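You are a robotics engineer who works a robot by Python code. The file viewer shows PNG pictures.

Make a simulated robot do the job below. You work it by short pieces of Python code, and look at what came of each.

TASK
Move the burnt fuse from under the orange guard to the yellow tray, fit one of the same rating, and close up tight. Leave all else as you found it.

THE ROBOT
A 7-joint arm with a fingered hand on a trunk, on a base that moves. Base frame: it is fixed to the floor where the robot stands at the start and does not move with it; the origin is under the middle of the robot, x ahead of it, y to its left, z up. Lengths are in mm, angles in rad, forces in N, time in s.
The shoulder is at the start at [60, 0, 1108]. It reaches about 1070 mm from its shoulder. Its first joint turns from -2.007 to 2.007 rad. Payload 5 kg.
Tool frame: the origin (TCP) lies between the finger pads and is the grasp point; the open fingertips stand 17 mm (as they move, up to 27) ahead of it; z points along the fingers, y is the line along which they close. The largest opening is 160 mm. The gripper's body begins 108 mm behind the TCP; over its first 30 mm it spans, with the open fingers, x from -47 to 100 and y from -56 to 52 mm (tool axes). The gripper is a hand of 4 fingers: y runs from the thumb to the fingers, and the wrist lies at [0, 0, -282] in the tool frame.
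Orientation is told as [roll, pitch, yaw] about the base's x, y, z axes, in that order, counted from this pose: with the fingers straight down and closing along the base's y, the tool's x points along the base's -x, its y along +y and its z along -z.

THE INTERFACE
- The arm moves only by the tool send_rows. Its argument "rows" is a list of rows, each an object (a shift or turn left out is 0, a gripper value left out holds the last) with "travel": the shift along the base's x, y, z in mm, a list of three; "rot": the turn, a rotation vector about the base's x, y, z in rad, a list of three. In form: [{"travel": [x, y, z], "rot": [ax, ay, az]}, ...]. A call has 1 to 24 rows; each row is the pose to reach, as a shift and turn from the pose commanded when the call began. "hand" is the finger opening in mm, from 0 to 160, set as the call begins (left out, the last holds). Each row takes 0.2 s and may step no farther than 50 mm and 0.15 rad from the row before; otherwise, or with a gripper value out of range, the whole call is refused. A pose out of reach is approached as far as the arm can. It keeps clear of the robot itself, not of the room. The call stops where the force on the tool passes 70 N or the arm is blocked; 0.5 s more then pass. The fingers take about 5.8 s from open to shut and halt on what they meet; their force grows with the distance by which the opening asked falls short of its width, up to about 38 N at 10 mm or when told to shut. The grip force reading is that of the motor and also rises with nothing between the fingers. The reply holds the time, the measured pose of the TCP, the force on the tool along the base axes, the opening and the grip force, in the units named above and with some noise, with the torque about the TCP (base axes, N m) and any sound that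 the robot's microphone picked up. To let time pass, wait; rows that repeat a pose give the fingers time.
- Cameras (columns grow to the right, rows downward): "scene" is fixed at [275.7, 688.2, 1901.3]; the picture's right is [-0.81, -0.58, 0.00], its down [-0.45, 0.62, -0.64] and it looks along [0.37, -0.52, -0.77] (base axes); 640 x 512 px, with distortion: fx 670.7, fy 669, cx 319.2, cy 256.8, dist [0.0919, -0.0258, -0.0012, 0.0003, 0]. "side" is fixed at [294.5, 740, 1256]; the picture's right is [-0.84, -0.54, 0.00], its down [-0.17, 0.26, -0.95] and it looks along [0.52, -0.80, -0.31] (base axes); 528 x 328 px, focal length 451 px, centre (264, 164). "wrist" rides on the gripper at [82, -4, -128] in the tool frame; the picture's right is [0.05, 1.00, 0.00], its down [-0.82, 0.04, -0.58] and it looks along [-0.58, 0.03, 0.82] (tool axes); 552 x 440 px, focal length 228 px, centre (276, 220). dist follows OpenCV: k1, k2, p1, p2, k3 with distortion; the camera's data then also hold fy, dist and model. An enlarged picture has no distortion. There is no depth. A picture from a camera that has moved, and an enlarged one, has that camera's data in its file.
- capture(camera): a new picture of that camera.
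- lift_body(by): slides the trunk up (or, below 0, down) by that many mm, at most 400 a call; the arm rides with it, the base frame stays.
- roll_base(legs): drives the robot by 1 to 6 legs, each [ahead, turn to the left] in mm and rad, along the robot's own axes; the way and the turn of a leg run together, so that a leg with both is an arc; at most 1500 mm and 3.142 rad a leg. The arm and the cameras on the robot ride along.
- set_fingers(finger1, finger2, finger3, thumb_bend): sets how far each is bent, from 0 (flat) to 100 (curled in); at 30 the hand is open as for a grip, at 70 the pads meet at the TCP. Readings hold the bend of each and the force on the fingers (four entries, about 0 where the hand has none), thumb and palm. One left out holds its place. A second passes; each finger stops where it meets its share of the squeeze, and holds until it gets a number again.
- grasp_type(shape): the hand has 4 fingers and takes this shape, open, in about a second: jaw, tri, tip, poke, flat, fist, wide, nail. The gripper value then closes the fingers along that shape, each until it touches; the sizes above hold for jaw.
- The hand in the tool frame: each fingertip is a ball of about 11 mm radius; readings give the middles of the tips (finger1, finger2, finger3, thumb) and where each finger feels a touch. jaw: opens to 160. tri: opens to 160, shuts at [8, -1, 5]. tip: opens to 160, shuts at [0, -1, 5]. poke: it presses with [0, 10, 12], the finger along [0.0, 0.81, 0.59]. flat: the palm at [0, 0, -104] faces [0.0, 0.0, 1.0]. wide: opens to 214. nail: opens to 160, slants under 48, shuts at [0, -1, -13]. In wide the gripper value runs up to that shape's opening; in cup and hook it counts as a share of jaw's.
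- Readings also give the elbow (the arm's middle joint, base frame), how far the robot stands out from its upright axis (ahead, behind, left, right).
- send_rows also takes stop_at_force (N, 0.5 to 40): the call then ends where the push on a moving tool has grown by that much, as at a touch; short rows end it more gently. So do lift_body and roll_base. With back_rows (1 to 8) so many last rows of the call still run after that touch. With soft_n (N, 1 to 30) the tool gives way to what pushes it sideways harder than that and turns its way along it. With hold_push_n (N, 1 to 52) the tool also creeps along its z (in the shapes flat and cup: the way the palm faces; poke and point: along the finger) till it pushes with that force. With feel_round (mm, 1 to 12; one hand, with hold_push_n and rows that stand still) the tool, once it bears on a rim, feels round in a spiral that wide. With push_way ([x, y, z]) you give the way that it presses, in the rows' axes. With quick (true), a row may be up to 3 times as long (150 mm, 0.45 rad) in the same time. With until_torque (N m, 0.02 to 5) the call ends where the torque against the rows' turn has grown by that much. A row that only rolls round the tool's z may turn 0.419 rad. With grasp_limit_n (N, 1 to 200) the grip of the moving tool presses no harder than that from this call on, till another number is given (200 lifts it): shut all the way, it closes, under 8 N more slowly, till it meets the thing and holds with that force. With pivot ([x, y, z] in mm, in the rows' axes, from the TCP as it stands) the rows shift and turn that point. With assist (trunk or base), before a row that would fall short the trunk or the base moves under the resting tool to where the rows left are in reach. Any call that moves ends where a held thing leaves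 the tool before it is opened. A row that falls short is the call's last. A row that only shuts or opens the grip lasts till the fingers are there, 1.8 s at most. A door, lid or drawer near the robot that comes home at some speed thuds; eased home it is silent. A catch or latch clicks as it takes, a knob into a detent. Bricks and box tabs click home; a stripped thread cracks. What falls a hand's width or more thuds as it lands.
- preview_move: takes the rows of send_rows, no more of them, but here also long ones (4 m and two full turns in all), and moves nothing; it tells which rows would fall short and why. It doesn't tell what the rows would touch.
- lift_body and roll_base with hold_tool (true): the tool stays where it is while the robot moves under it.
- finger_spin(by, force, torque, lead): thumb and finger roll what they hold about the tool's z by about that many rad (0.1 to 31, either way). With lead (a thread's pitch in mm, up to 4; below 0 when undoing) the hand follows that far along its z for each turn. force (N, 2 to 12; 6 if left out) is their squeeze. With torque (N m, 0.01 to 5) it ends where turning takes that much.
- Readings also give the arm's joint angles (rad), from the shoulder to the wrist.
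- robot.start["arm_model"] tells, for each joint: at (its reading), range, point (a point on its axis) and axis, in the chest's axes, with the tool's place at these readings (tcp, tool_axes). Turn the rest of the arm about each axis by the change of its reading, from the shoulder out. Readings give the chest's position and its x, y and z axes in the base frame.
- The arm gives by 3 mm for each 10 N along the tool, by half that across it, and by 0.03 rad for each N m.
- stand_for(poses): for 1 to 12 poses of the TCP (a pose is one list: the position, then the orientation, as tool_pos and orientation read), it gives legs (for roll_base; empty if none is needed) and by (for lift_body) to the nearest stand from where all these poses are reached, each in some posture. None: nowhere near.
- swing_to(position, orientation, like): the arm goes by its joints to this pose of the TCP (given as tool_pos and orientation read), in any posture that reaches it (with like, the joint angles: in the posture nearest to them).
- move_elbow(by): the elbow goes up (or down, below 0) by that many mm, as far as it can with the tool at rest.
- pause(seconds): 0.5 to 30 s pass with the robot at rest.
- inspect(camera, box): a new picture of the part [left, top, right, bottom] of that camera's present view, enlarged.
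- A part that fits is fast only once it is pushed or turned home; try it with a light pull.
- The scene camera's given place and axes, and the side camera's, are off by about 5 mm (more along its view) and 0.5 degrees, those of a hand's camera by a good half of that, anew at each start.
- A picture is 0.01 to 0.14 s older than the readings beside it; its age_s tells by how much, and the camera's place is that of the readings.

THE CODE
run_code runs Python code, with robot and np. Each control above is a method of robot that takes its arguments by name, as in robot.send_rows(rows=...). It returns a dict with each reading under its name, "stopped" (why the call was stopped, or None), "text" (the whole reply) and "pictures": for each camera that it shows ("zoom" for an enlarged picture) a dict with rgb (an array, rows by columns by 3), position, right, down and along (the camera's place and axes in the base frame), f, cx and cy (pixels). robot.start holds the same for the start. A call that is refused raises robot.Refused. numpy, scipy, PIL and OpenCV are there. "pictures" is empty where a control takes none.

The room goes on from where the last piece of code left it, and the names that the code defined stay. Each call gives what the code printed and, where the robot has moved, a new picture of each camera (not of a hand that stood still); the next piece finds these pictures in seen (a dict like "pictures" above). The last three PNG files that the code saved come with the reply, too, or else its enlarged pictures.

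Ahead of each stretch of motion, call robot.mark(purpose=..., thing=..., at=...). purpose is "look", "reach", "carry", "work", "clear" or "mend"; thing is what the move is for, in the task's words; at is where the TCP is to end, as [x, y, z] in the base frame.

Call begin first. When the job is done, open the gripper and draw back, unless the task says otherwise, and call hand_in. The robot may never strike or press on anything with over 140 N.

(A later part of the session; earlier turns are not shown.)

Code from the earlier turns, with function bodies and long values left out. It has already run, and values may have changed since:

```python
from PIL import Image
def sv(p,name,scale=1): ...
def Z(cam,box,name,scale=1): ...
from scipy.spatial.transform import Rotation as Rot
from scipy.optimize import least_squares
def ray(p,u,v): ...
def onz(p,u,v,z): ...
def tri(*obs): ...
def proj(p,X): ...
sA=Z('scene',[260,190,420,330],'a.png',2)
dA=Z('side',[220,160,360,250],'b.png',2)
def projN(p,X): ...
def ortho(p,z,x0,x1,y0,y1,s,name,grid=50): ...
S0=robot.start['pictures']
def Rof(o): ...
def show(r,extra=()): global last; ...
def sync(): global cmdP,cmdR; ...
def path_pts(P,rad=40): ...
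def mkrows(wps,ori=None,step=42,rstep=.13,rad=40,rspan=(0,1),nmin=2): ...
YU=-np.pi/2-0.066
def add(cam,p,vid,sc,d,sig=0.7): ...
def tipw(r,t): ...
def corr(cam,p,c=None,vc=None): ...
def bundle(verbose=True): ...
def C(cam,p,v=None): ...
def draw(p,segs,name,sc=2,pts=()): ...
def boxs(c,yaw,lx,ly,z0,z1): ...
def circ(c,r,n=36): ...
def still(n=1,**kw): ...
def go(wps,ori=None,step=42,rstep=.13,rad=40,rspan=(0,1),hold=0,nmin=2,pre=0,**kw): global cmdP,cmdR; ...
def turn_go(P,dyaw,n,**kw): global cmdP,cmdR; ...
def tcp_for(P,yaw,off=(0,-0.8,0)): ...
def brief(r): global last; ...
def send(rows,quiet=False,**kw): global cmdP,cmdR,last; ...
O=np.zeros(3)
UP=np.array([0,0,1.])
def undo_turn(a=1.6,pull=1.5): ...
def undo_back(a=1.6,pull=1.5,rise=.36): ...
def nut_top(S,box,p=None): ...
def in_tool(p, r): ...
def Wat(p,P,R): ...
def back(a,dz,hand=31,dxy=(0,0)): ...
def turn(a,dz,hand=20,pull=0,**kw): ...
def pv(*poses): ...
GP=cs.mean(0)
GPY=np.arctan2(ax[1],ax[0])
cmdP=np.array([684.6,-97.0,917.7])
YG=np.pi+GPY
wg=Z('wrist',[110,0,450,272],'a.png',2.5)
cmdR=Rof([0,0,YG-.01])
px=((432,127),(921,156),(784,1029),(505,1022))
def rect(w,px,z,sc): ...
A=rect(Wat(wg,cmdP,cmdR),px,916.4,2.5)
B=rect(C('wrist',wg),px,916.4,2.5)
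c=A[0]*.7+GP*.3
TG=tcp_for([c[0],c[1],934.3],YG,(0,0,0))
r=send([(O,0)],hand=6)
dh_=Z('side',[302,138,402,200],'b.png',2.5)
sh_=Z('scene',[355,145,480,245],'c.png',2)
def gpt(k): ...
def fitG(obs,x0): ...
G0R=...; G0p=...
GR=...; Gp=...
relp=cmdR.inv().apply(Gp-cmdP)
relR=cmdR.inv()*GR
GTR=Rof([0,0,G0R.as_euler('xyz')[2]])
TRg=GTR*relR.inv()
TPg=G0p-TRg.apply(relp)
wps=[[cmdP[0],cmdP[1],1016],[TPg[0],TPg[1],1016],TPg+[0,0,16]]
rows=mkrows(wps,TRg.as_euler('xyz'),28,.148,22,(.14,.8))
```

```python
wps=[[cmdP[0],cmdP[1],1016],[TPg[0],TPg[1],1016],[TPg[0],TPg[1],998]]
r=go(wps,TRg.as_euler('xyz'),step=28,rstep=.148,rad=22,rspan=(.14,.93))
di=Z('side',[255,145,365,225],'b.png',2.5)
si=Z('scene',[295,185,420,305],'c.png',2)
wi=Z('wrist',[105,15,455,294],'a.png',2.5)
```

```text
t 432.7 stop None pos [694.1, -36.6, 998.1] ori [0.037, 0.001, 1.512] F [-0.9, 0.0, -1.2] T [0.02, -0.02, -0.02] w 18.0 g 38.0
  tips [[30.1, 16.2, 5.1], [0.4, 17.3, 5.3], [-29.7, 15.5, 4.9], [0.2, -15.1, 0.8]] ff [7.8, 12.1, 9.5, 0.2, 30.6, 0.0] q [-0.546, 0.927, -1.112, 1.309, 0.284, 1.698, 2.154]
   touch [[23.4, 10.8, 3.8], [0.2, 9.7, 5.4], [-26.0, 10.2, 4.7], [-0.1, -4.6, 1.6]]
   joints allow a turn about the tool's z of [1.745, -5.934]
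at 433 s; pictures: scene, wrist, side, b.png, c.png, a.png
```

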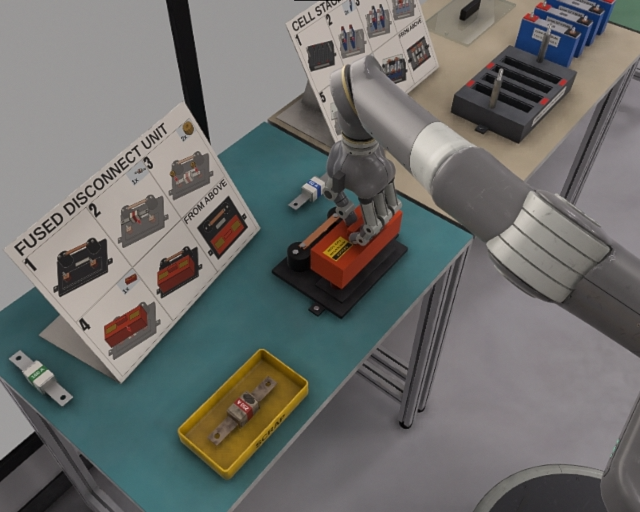

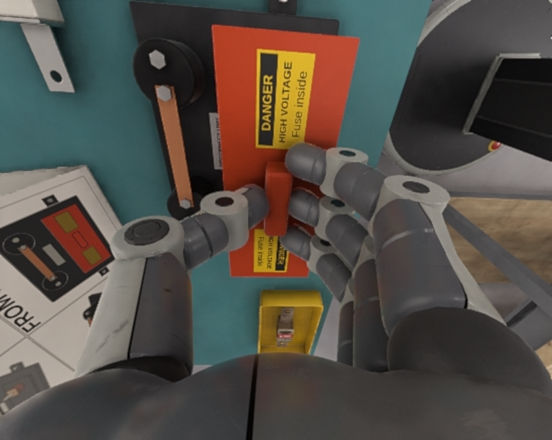

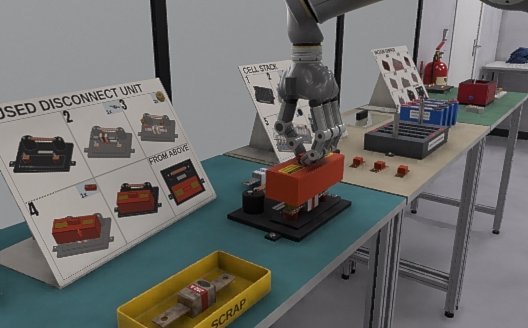

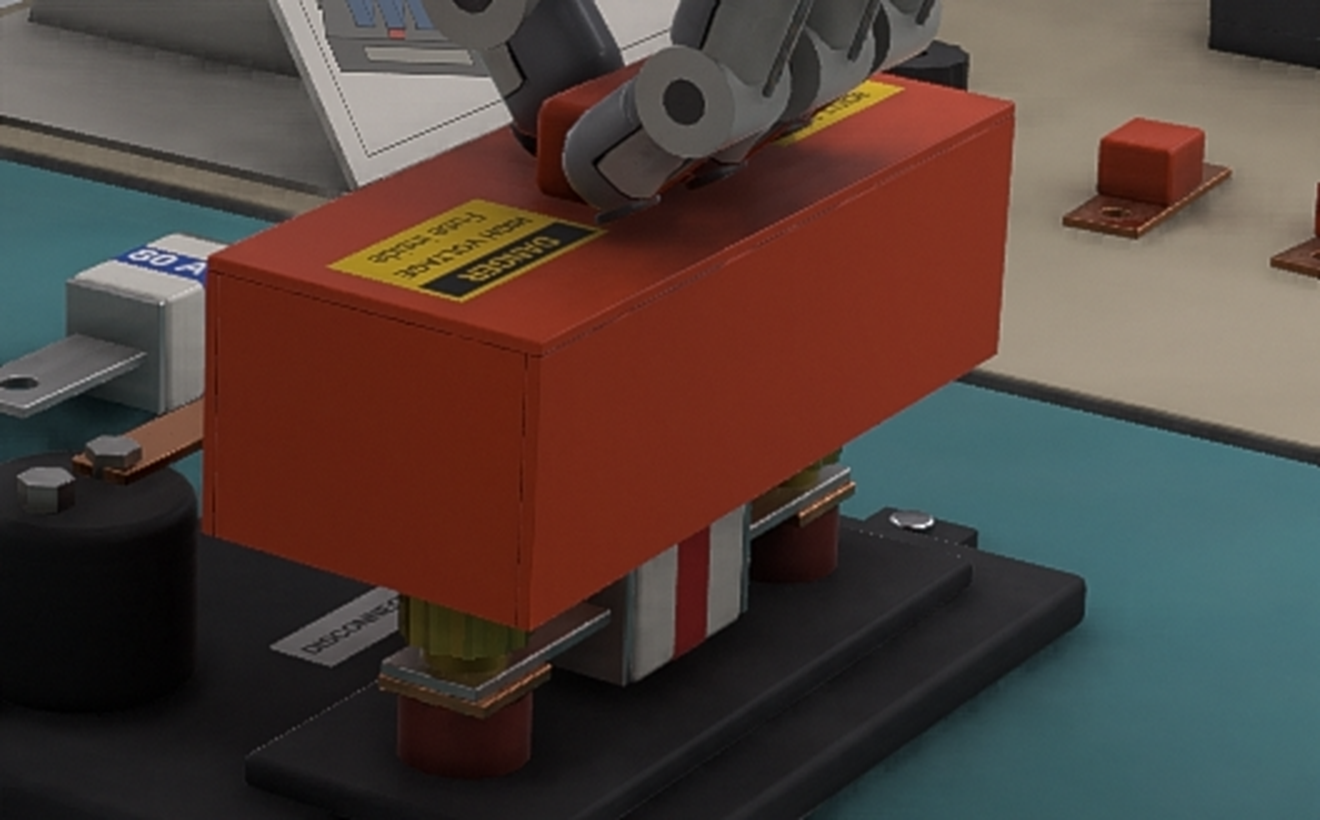

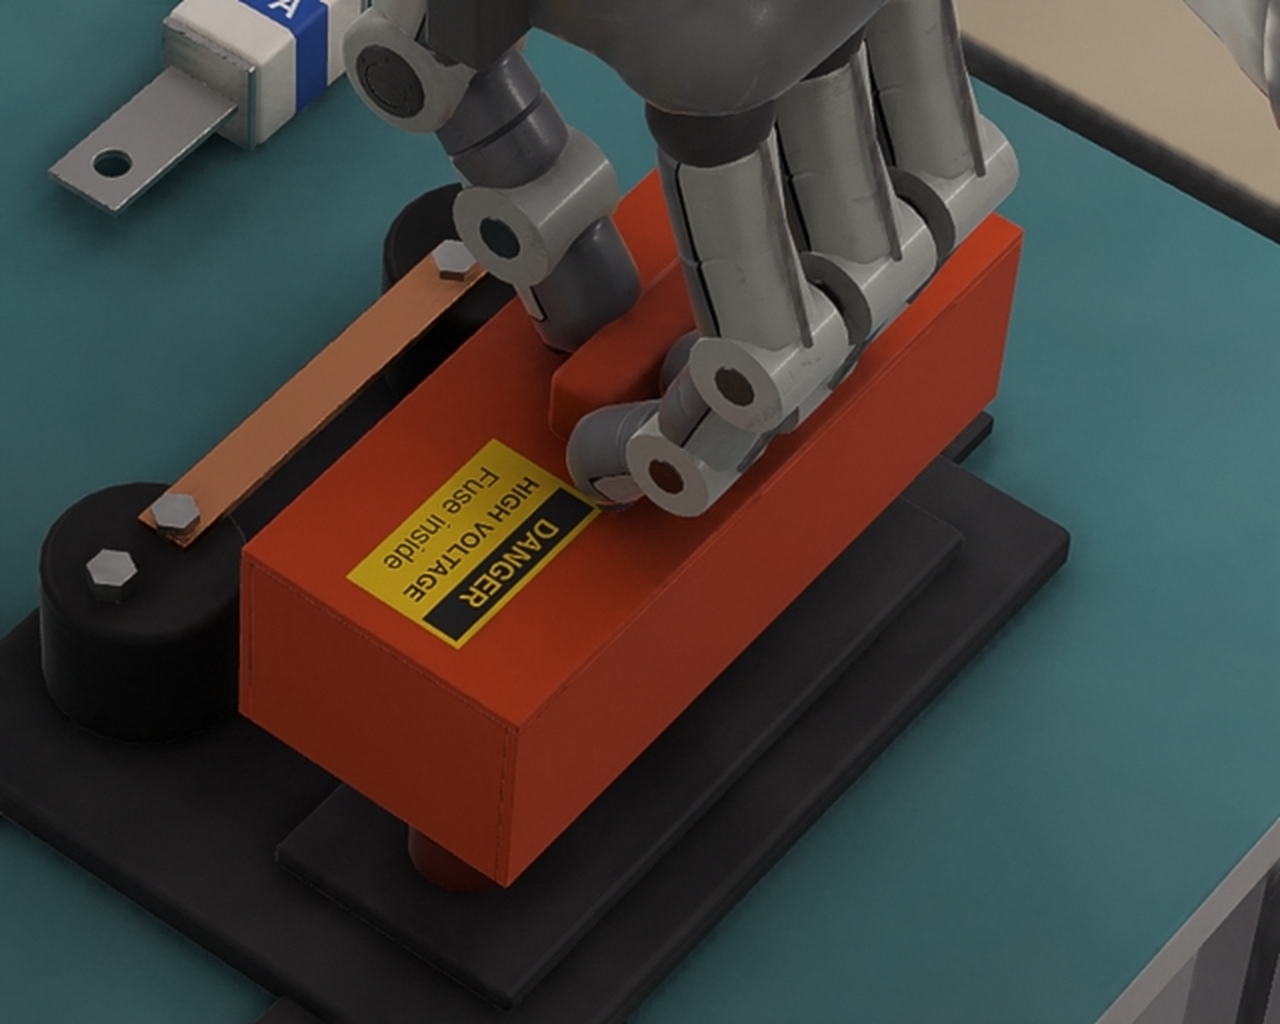

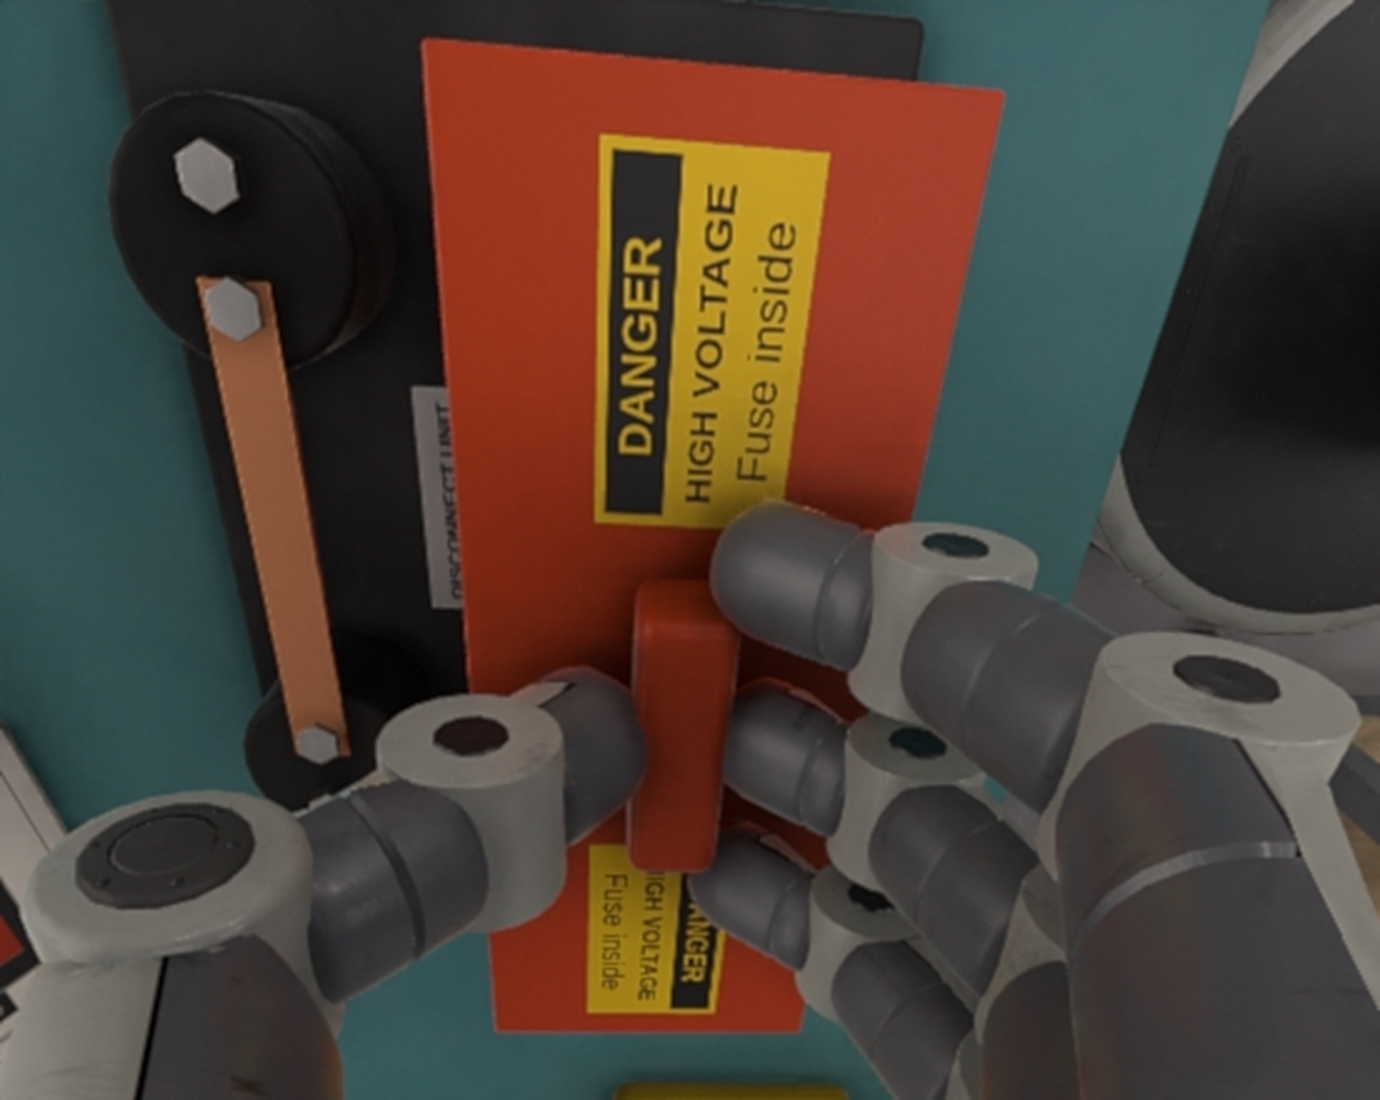

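```python
Gp,GR=fitG([(C('scene',si),2,{(1,-1,0):(1023,233),(-1,-1,0):(518,728),(-1,1,0):(243,549),(1,-1,1):(997,399),(-1,-1,1):(508,887),(-1,1,1):(240,712)}),
 (C('side',di),2.5,{(1,-1,0):(1015,102),(-1,-1,0):(542,346),(-1,1,0):(208,258),(1,-1,1):(997,353),(-1,-1,1):(529,630),(-1,1,1):(203,532)})],[689,-37,980,0,0,YU])
def retarget(Gp,GR):
    relp=cmdR.inv().apply(Gp-cmdP);relR=cmdR.inv()*GR
    R=G0R*relR.inv();return G0p-R.apply(relp),R
TPg,TRg=retarget(Gp,GR);print(TPg,TRg.as_euler('xyz'))
assert np.linalg.norm(TPg[:2]-cmdP[:2])<5
r=go([TPg+[0,0,35],TPg+[0,0,12]],TRg.as_euler('xyz'),step=14)
dj=Z('side',[255,165,365,245],'b.png',2.5)
sj=Z('scene',[295,200,420,320],'c.png',2)
```

```text
fit [691.37  -36.657 980.787   0.015  -0.004  -1.642] rms 0.49734990095634957
[691.439 -38.048 946.131] [ 0.049 -0.007  1.51 ]
t 434.0 stop None pos [690.3, -37.8, 958.2] ori [0.049, -0.004, 1.511] F [0.1, -0.9, -1.0] T [0.01, 0.0, 0.02] w 18.0 g 38.0
  tips [[30.1, 16.2, 5.1], [0.4, 17.3, 5.3], [-29.7, 15.5, 4.9], [0.2, -15.1, 0.8]] ff [7.9, 12.1, 9.6, 0.0, 30.7, 0.0] q [-0.541, 0.97, -1.089, 1.344, 0.342, 1.635, 2.157]
   touch [[24.9, 10.9, 3.6], [0.3, 9.7, 5.5], [-25.9, 10.2, 3.4], [-0.2, -5.2, 1.4]]
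   joints allow a turn about the tool's z of [1.745, -5.934]
at 434 s; pictures: scene, wrist, side, b.png, c.png
```

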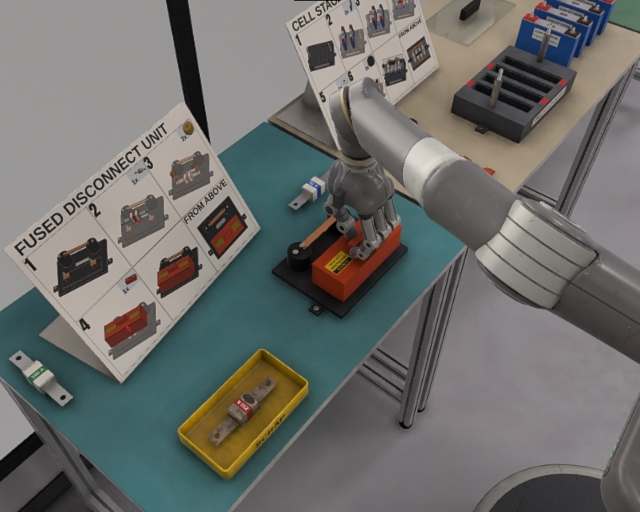

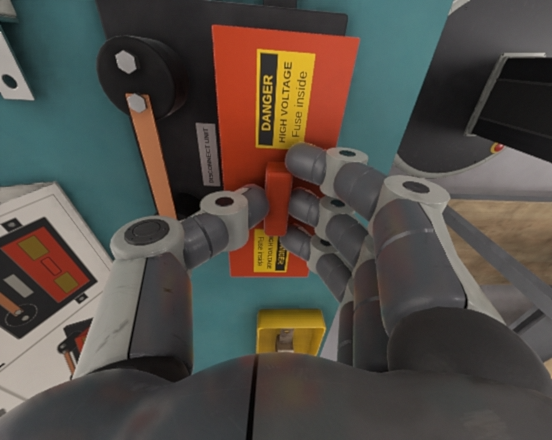

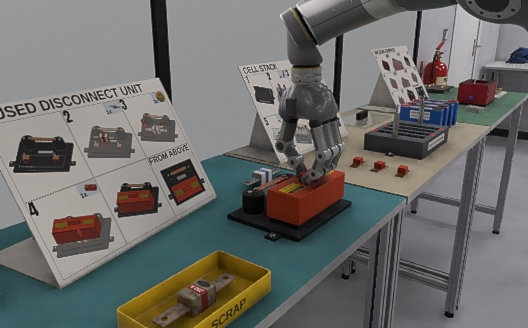

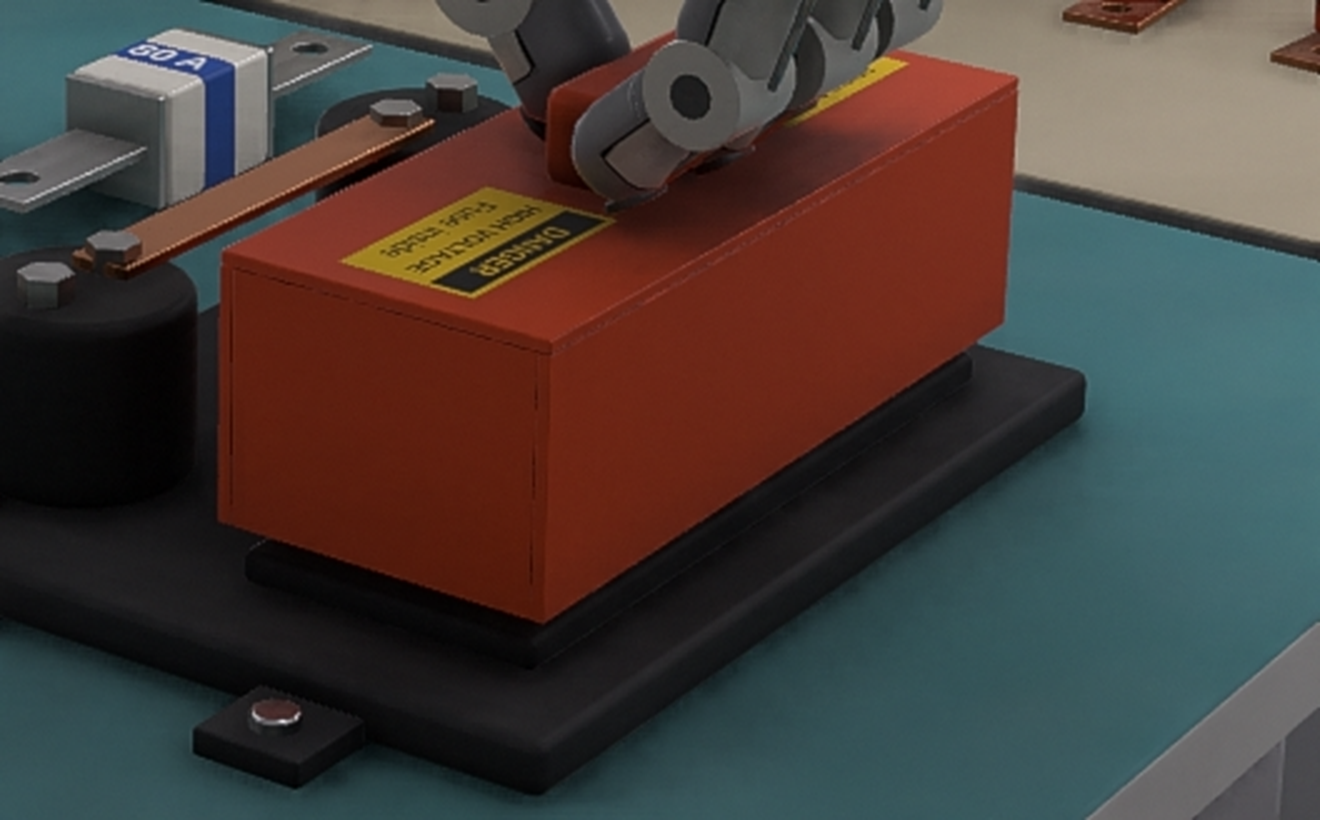

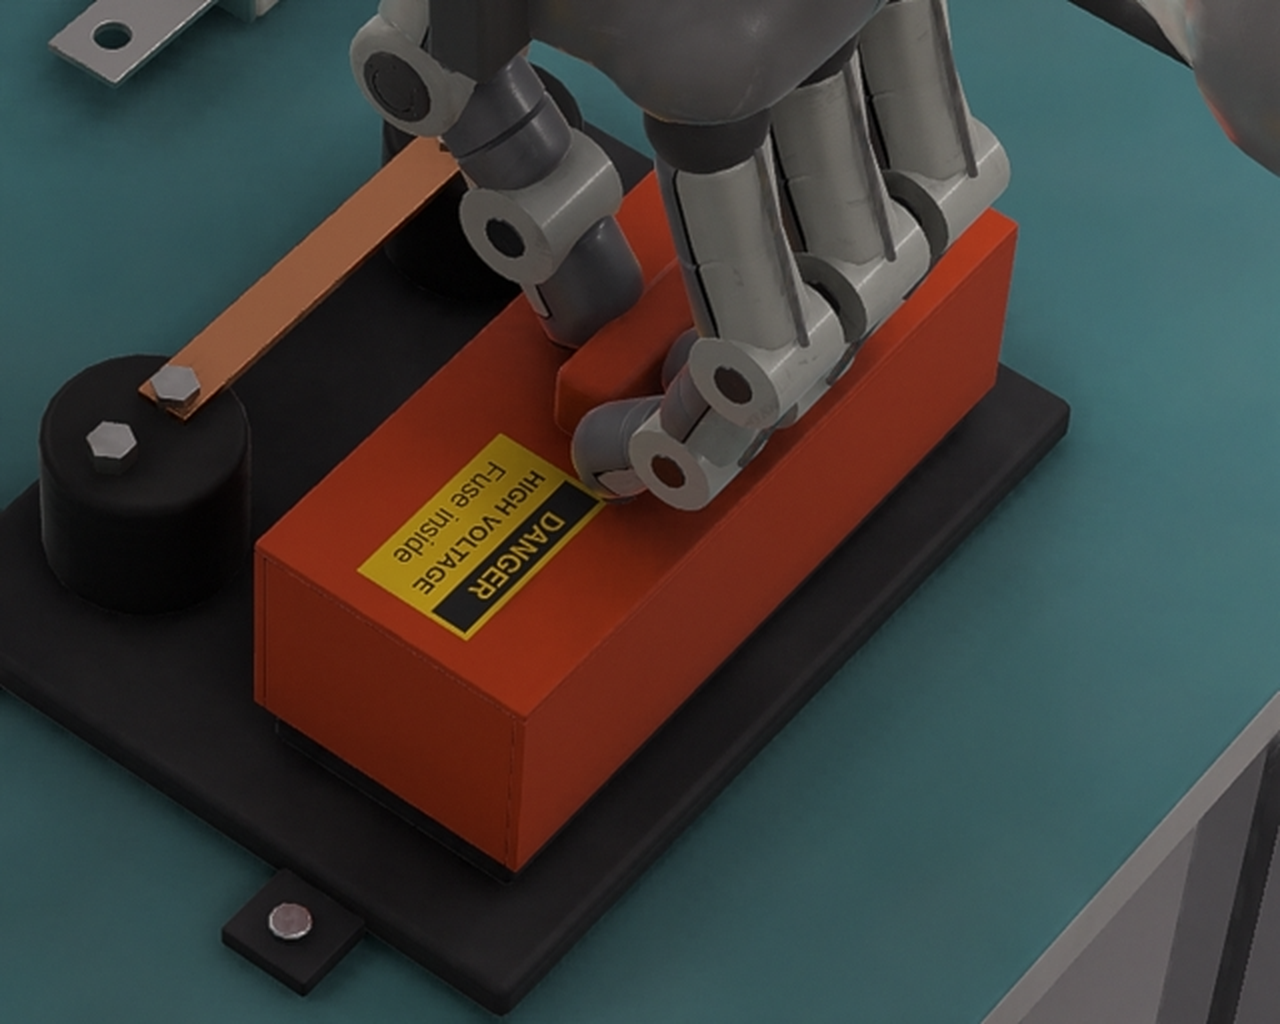

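```python
Gp,GR=fitG([(C('scene',sj),2,{(1,-1,0):(1018,224),(-1,-1,0):(526,718),(-1,1,0):(256,542),(1,-1,1):(996,384),(-1,-1,1):(517,872),(-1,1,1):(255,700)}),
 (C('side',dj),2.5,{(1,-1,0):(1019,77),(-1,-1,0):(552,344),(-1,1,0):(220,251),(1,-1,1):(1004,322),(-1,-1,1):(543,623),(-1,1,1):(219,520)})],[689,-37,940,0,0,YU])
print(Gp-G0p,(GR*G0R.inv()).as_rotvec())
dd=np.r_[(G0p-Gp)[:2],0];assert np.linalg.norm(dd)<2.5
P0=cmdP.copy();R0c=cmdR
robot.mark(purpose='work',thing='orange guard',at=(P0+dd-[0,0,12]).tolist())
r=send([(dd+[0,0,-z],0) for z in (1.5,3.5,5.5,7.5,9.5,11.5,13,14.5,16,17.5,19)],stop_at_force=20)
print(r['text'][-200:])
dk=Z('side',[220,160,360,250],'b.png',2)
sk=Z('scene',[260,190,420,330],'c.png',2)
```

```text
fit [688.638 -37.682 941.627   0.003  -0.004  -1.642] rms 0.37311328359286694
[-0.38  -0.643 12.666] [-0.007 -0.004 -0.002]
t 436.4 stop None pos [691.7, -38.4, 944.9] ori [0.049, -0.002, 1.512] F [-0.1, 0.5, 11.4] T [0.02, 0.03, -0.01] w 17.9 g 38.0 touch [[24.1, 10.7, 4.0], [0.5, 10.1, 5.6], [-25.4, 9.8, 3.8], [0.3, -5.4, 1.9]] snap
x, y, heading: [-2.6, -1.3, -0.0]
stands out: [772.0, 302.0, 345.0, 345.0]
chest position: [-1.7, 0.3, 1108.2]
chest axes: [[1.0, 0.0, 0.0007], [0.0, 1.0, -0.0002], [-0.0007, 0.0002, 1.0]]
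heard: snap
at 436 s; pictures: scene, wrist, side, b.png, c.png
```

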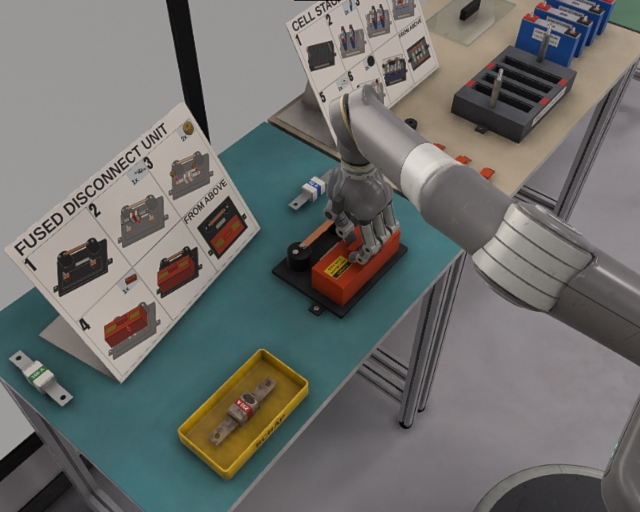

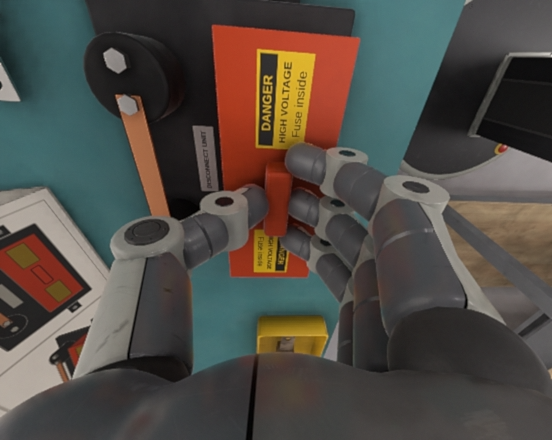

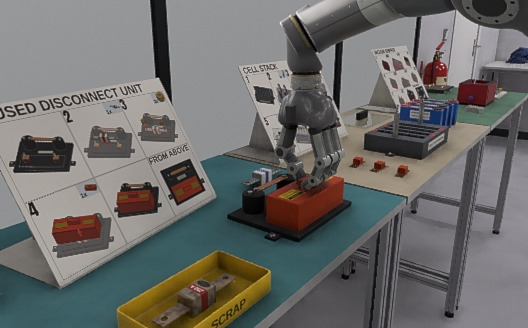

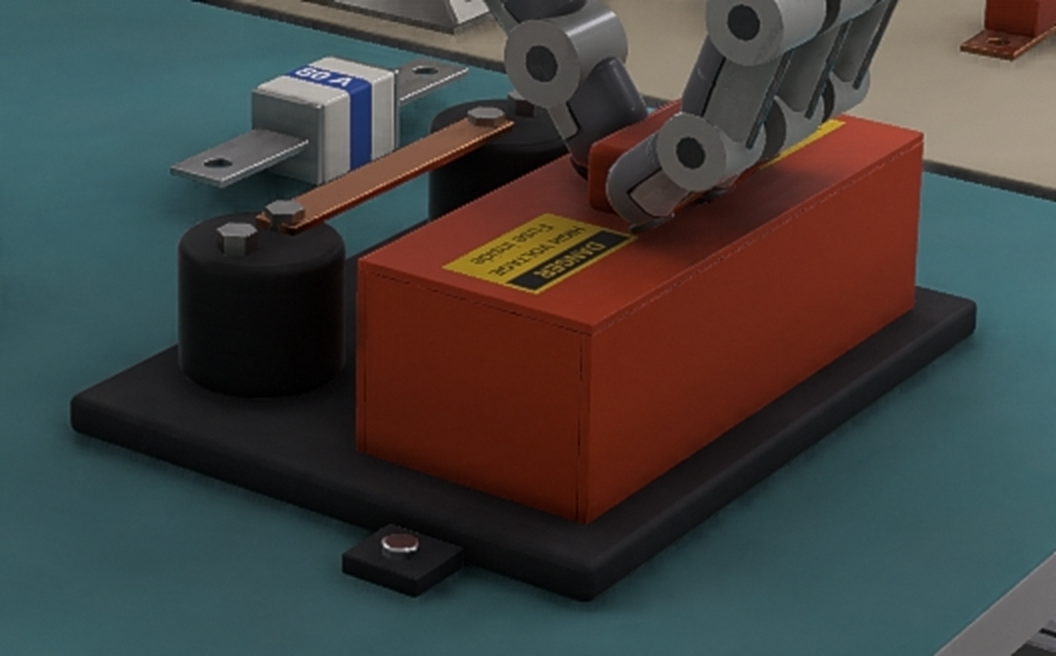

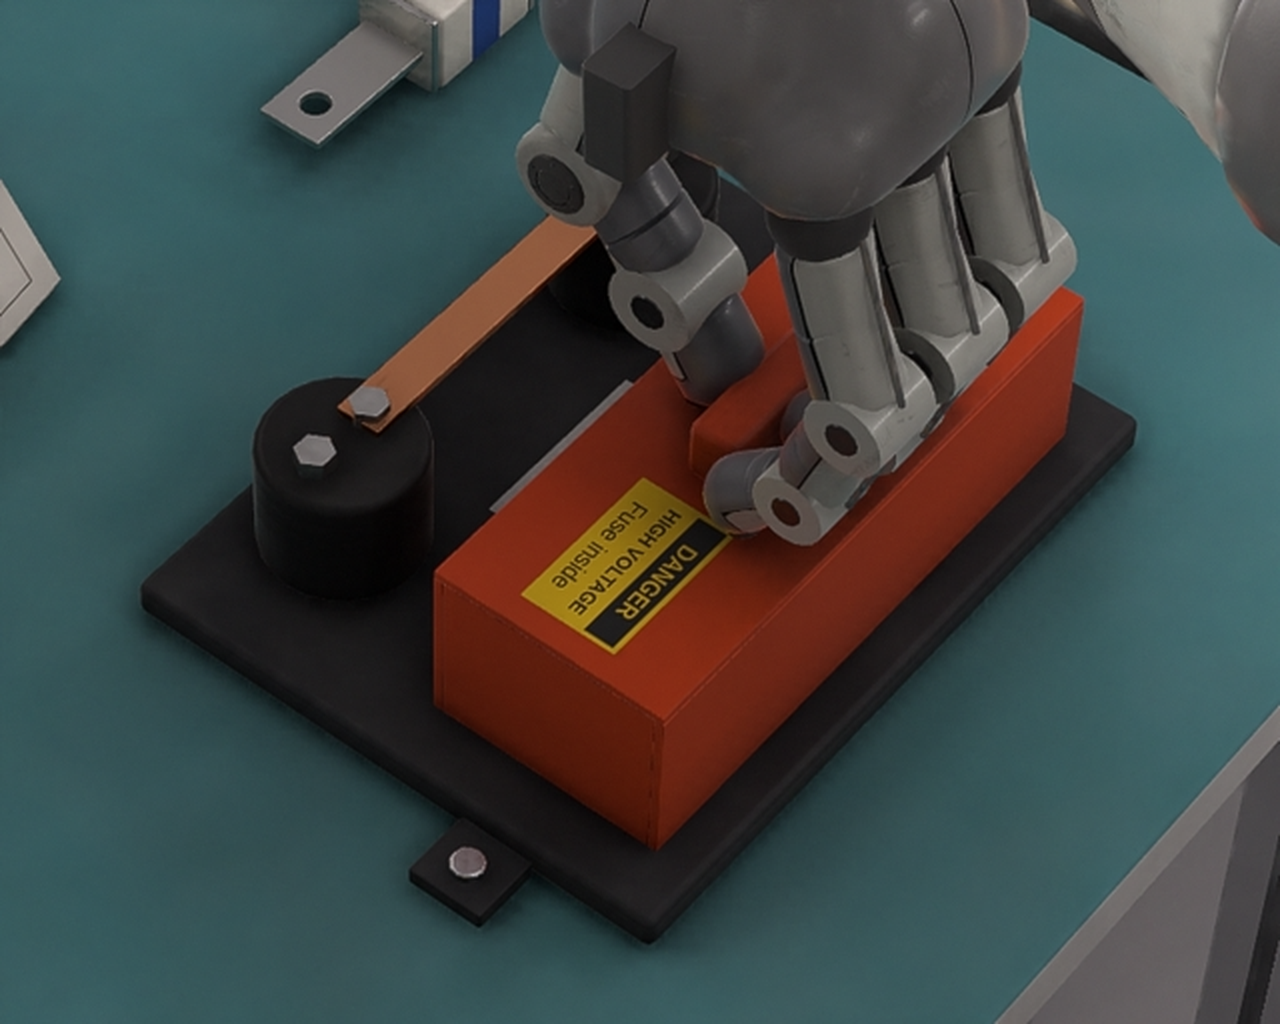

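```python
r=send([(UP*z,0) for z in (3,6,7.3,8.2,8.2,8.2)])
dk=Z('side',[220,160,360,250],'b.png',2);print(cmdP)
```

```text
t 437.9 stop None pos [690.3, -37.9, 946.7] ori [0.05, -0.003, 1.512] F [-0.83, -0.63, -4.92] T [0.02, -0.06, -0.03] w 17.5 g 37.7 touch [[24.8, 11.4, 3.8], [0.2, 9.9, 5.6], [-26.1, 10.2, 4.3], [-0.5, -5.8, 2.5]] 
[691.819 -37.405 947.331]
at 438 s; pictures: scene, wrist, side, b.png
```

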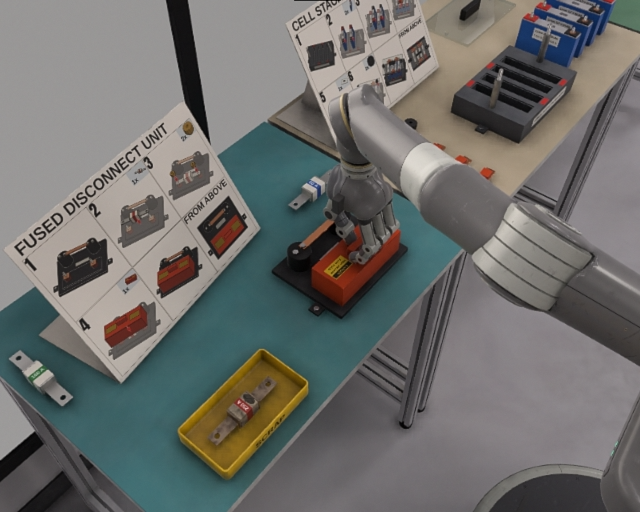

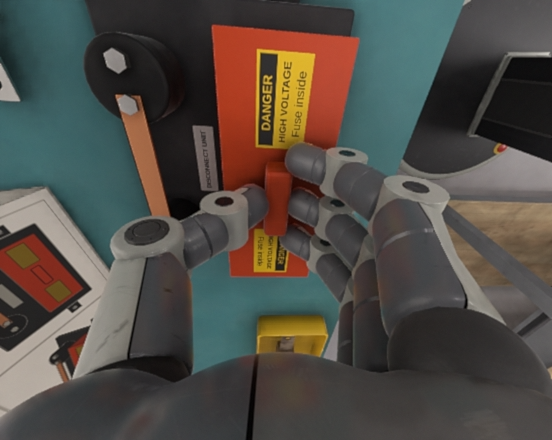

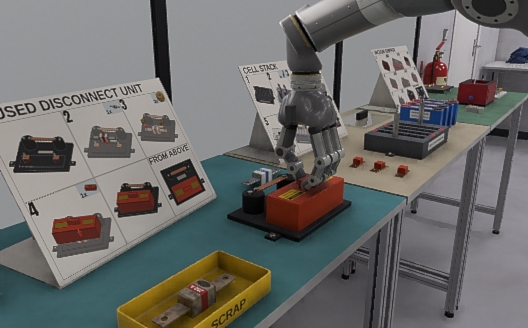

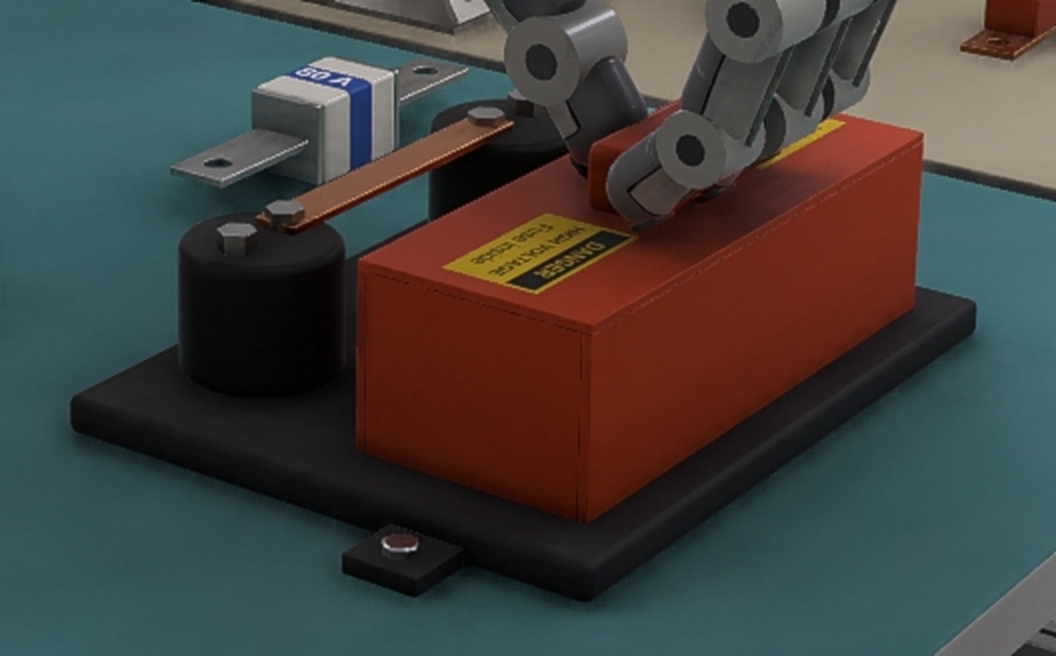

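```python
E=[560,-130,1100]
robot.mark(purpose='clear',thing='orange guard',at=E)
r=go([[cmdP[0],cmdP[1],1030],E],[0,0,1.51],pre=1,hand=60,step=34,rad=40)
sk=Z('scene',[260,190,420,330],'b.png',2)
st=Z('scene',[165,340,325,490],'c.png',1.5)
now=robot.capture(camera='scene')['pictures']['scene']['rgb']
Image.fromarray(np.hstack([S0['scene']['rgb'],now,np.clip(np.abs(now.astype(int)-S0['scene']['rgb'])*3,0,255).astype('u1')])).save('a.png')
t=C('scene',st)
```

```text
t 442.2 stop None pos [559.6, -128.7, 1100.4] ori [-0.003, -0.001, 1.512] F [0.3, 0.6, 0.5] T [-0.08, 0.07, 0.0] w 60.4 g 0.0
  tips [[30.1, 40.6, 6.2], [-0.7, 39.9, 6.5], [-30.6, 40.2, 6.3], [-0.3, -42.4, 4.5]] ff [0.1, 0.0, 0.1, 0.1, 0.1, 0.0] q [-0.703, 0.557, -1.321, 1.665, 0.07, 1.621, 2.009]
   joints allow a turn about the tool's z of [2.269, -5.411]
at 442 s; pictures: scene, wrist, side, b.png, c.png, a.png
```

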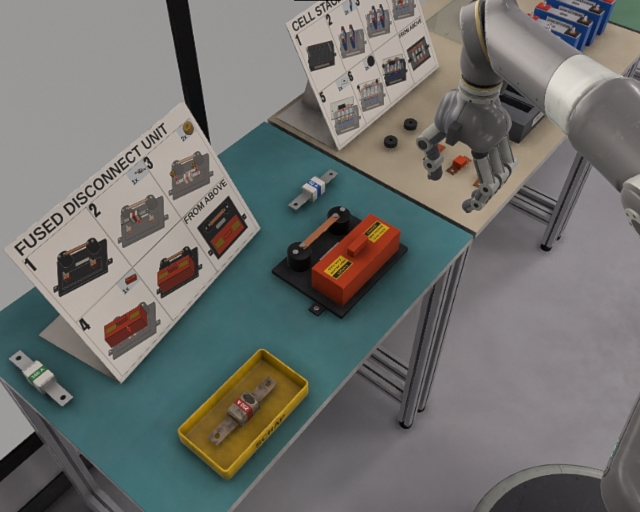

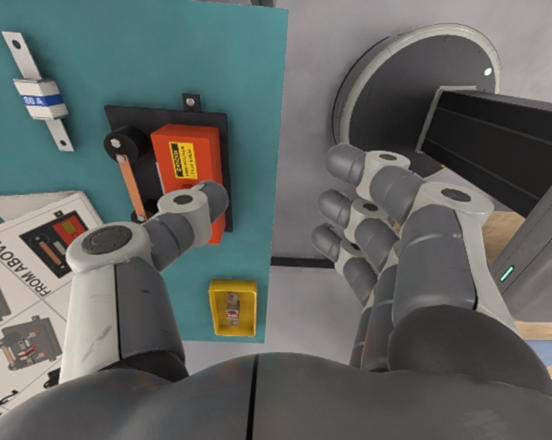

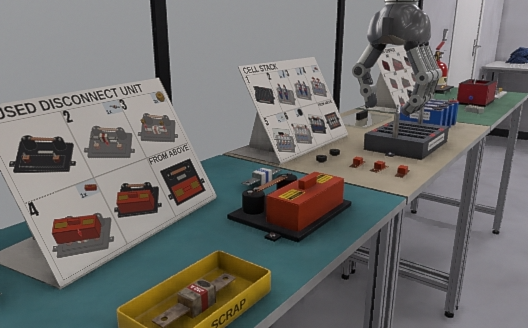

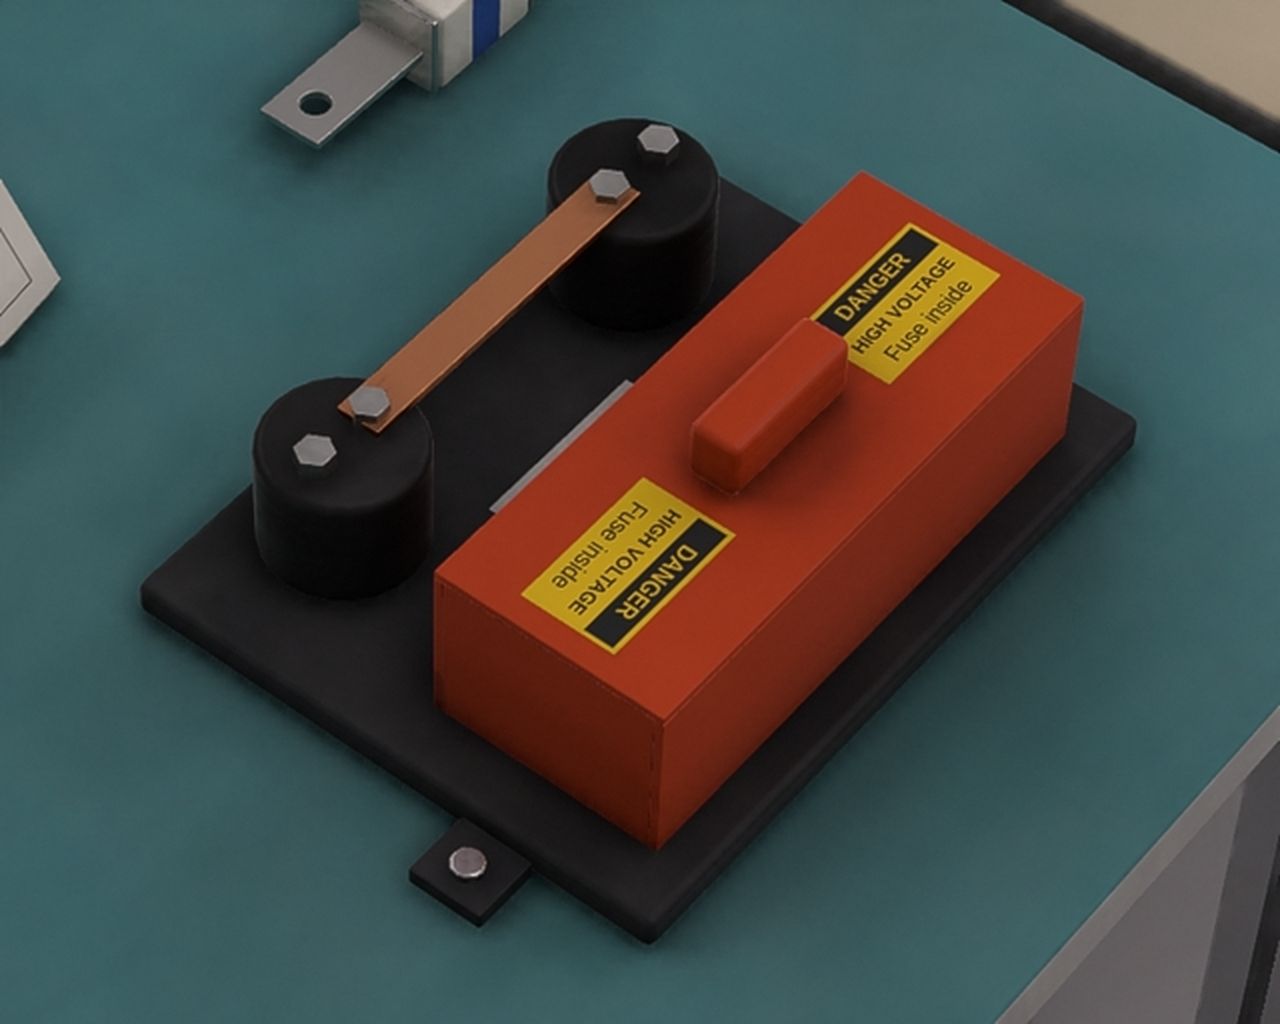

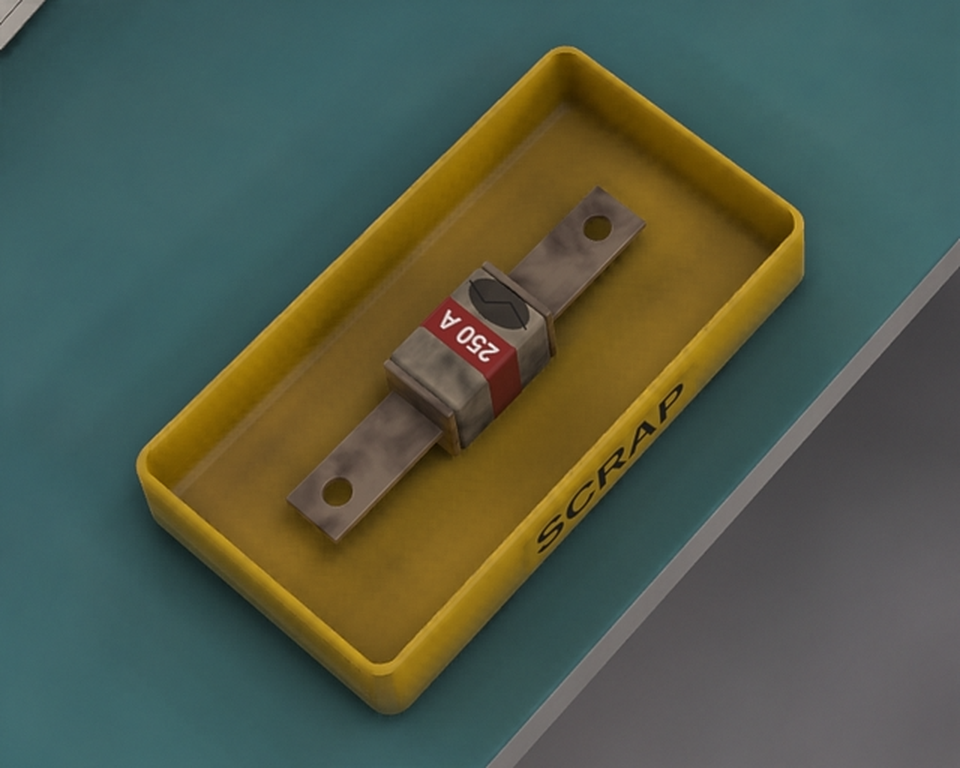

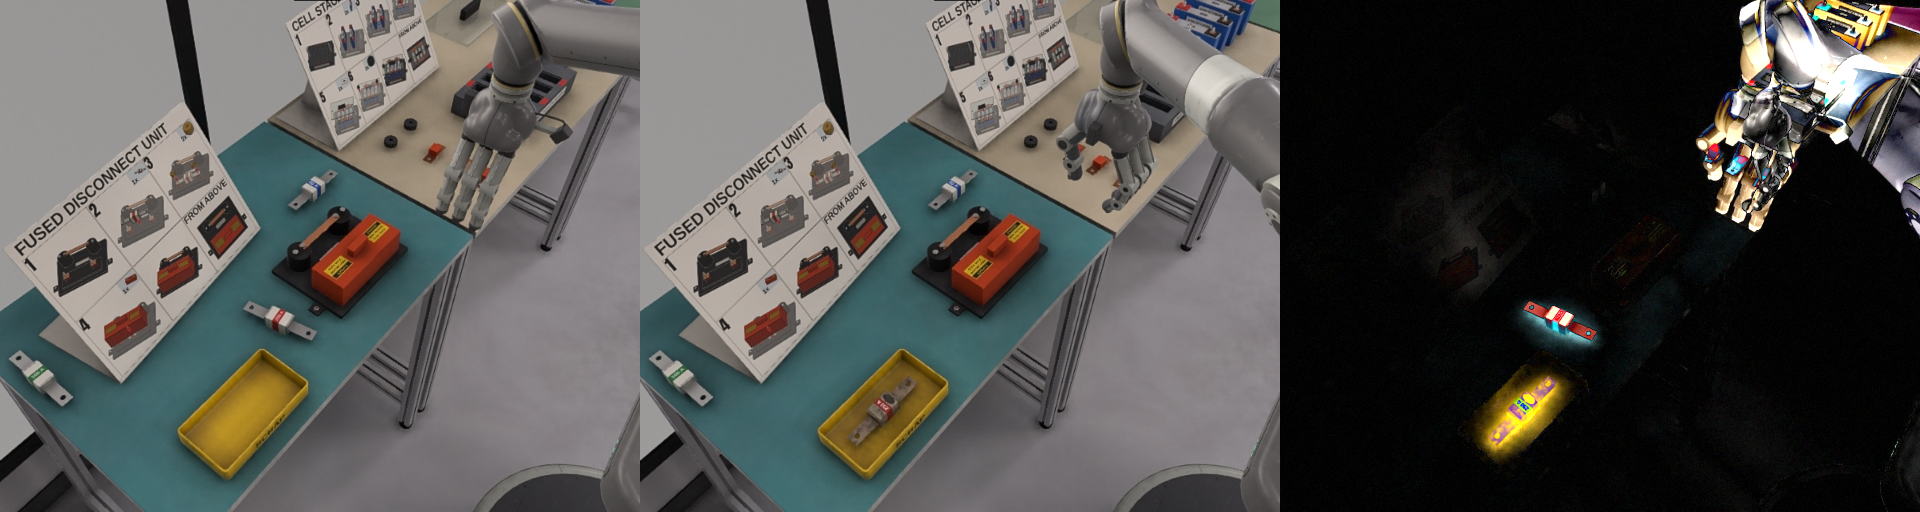

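Request:
hand_in()

```text
Handed in.
```

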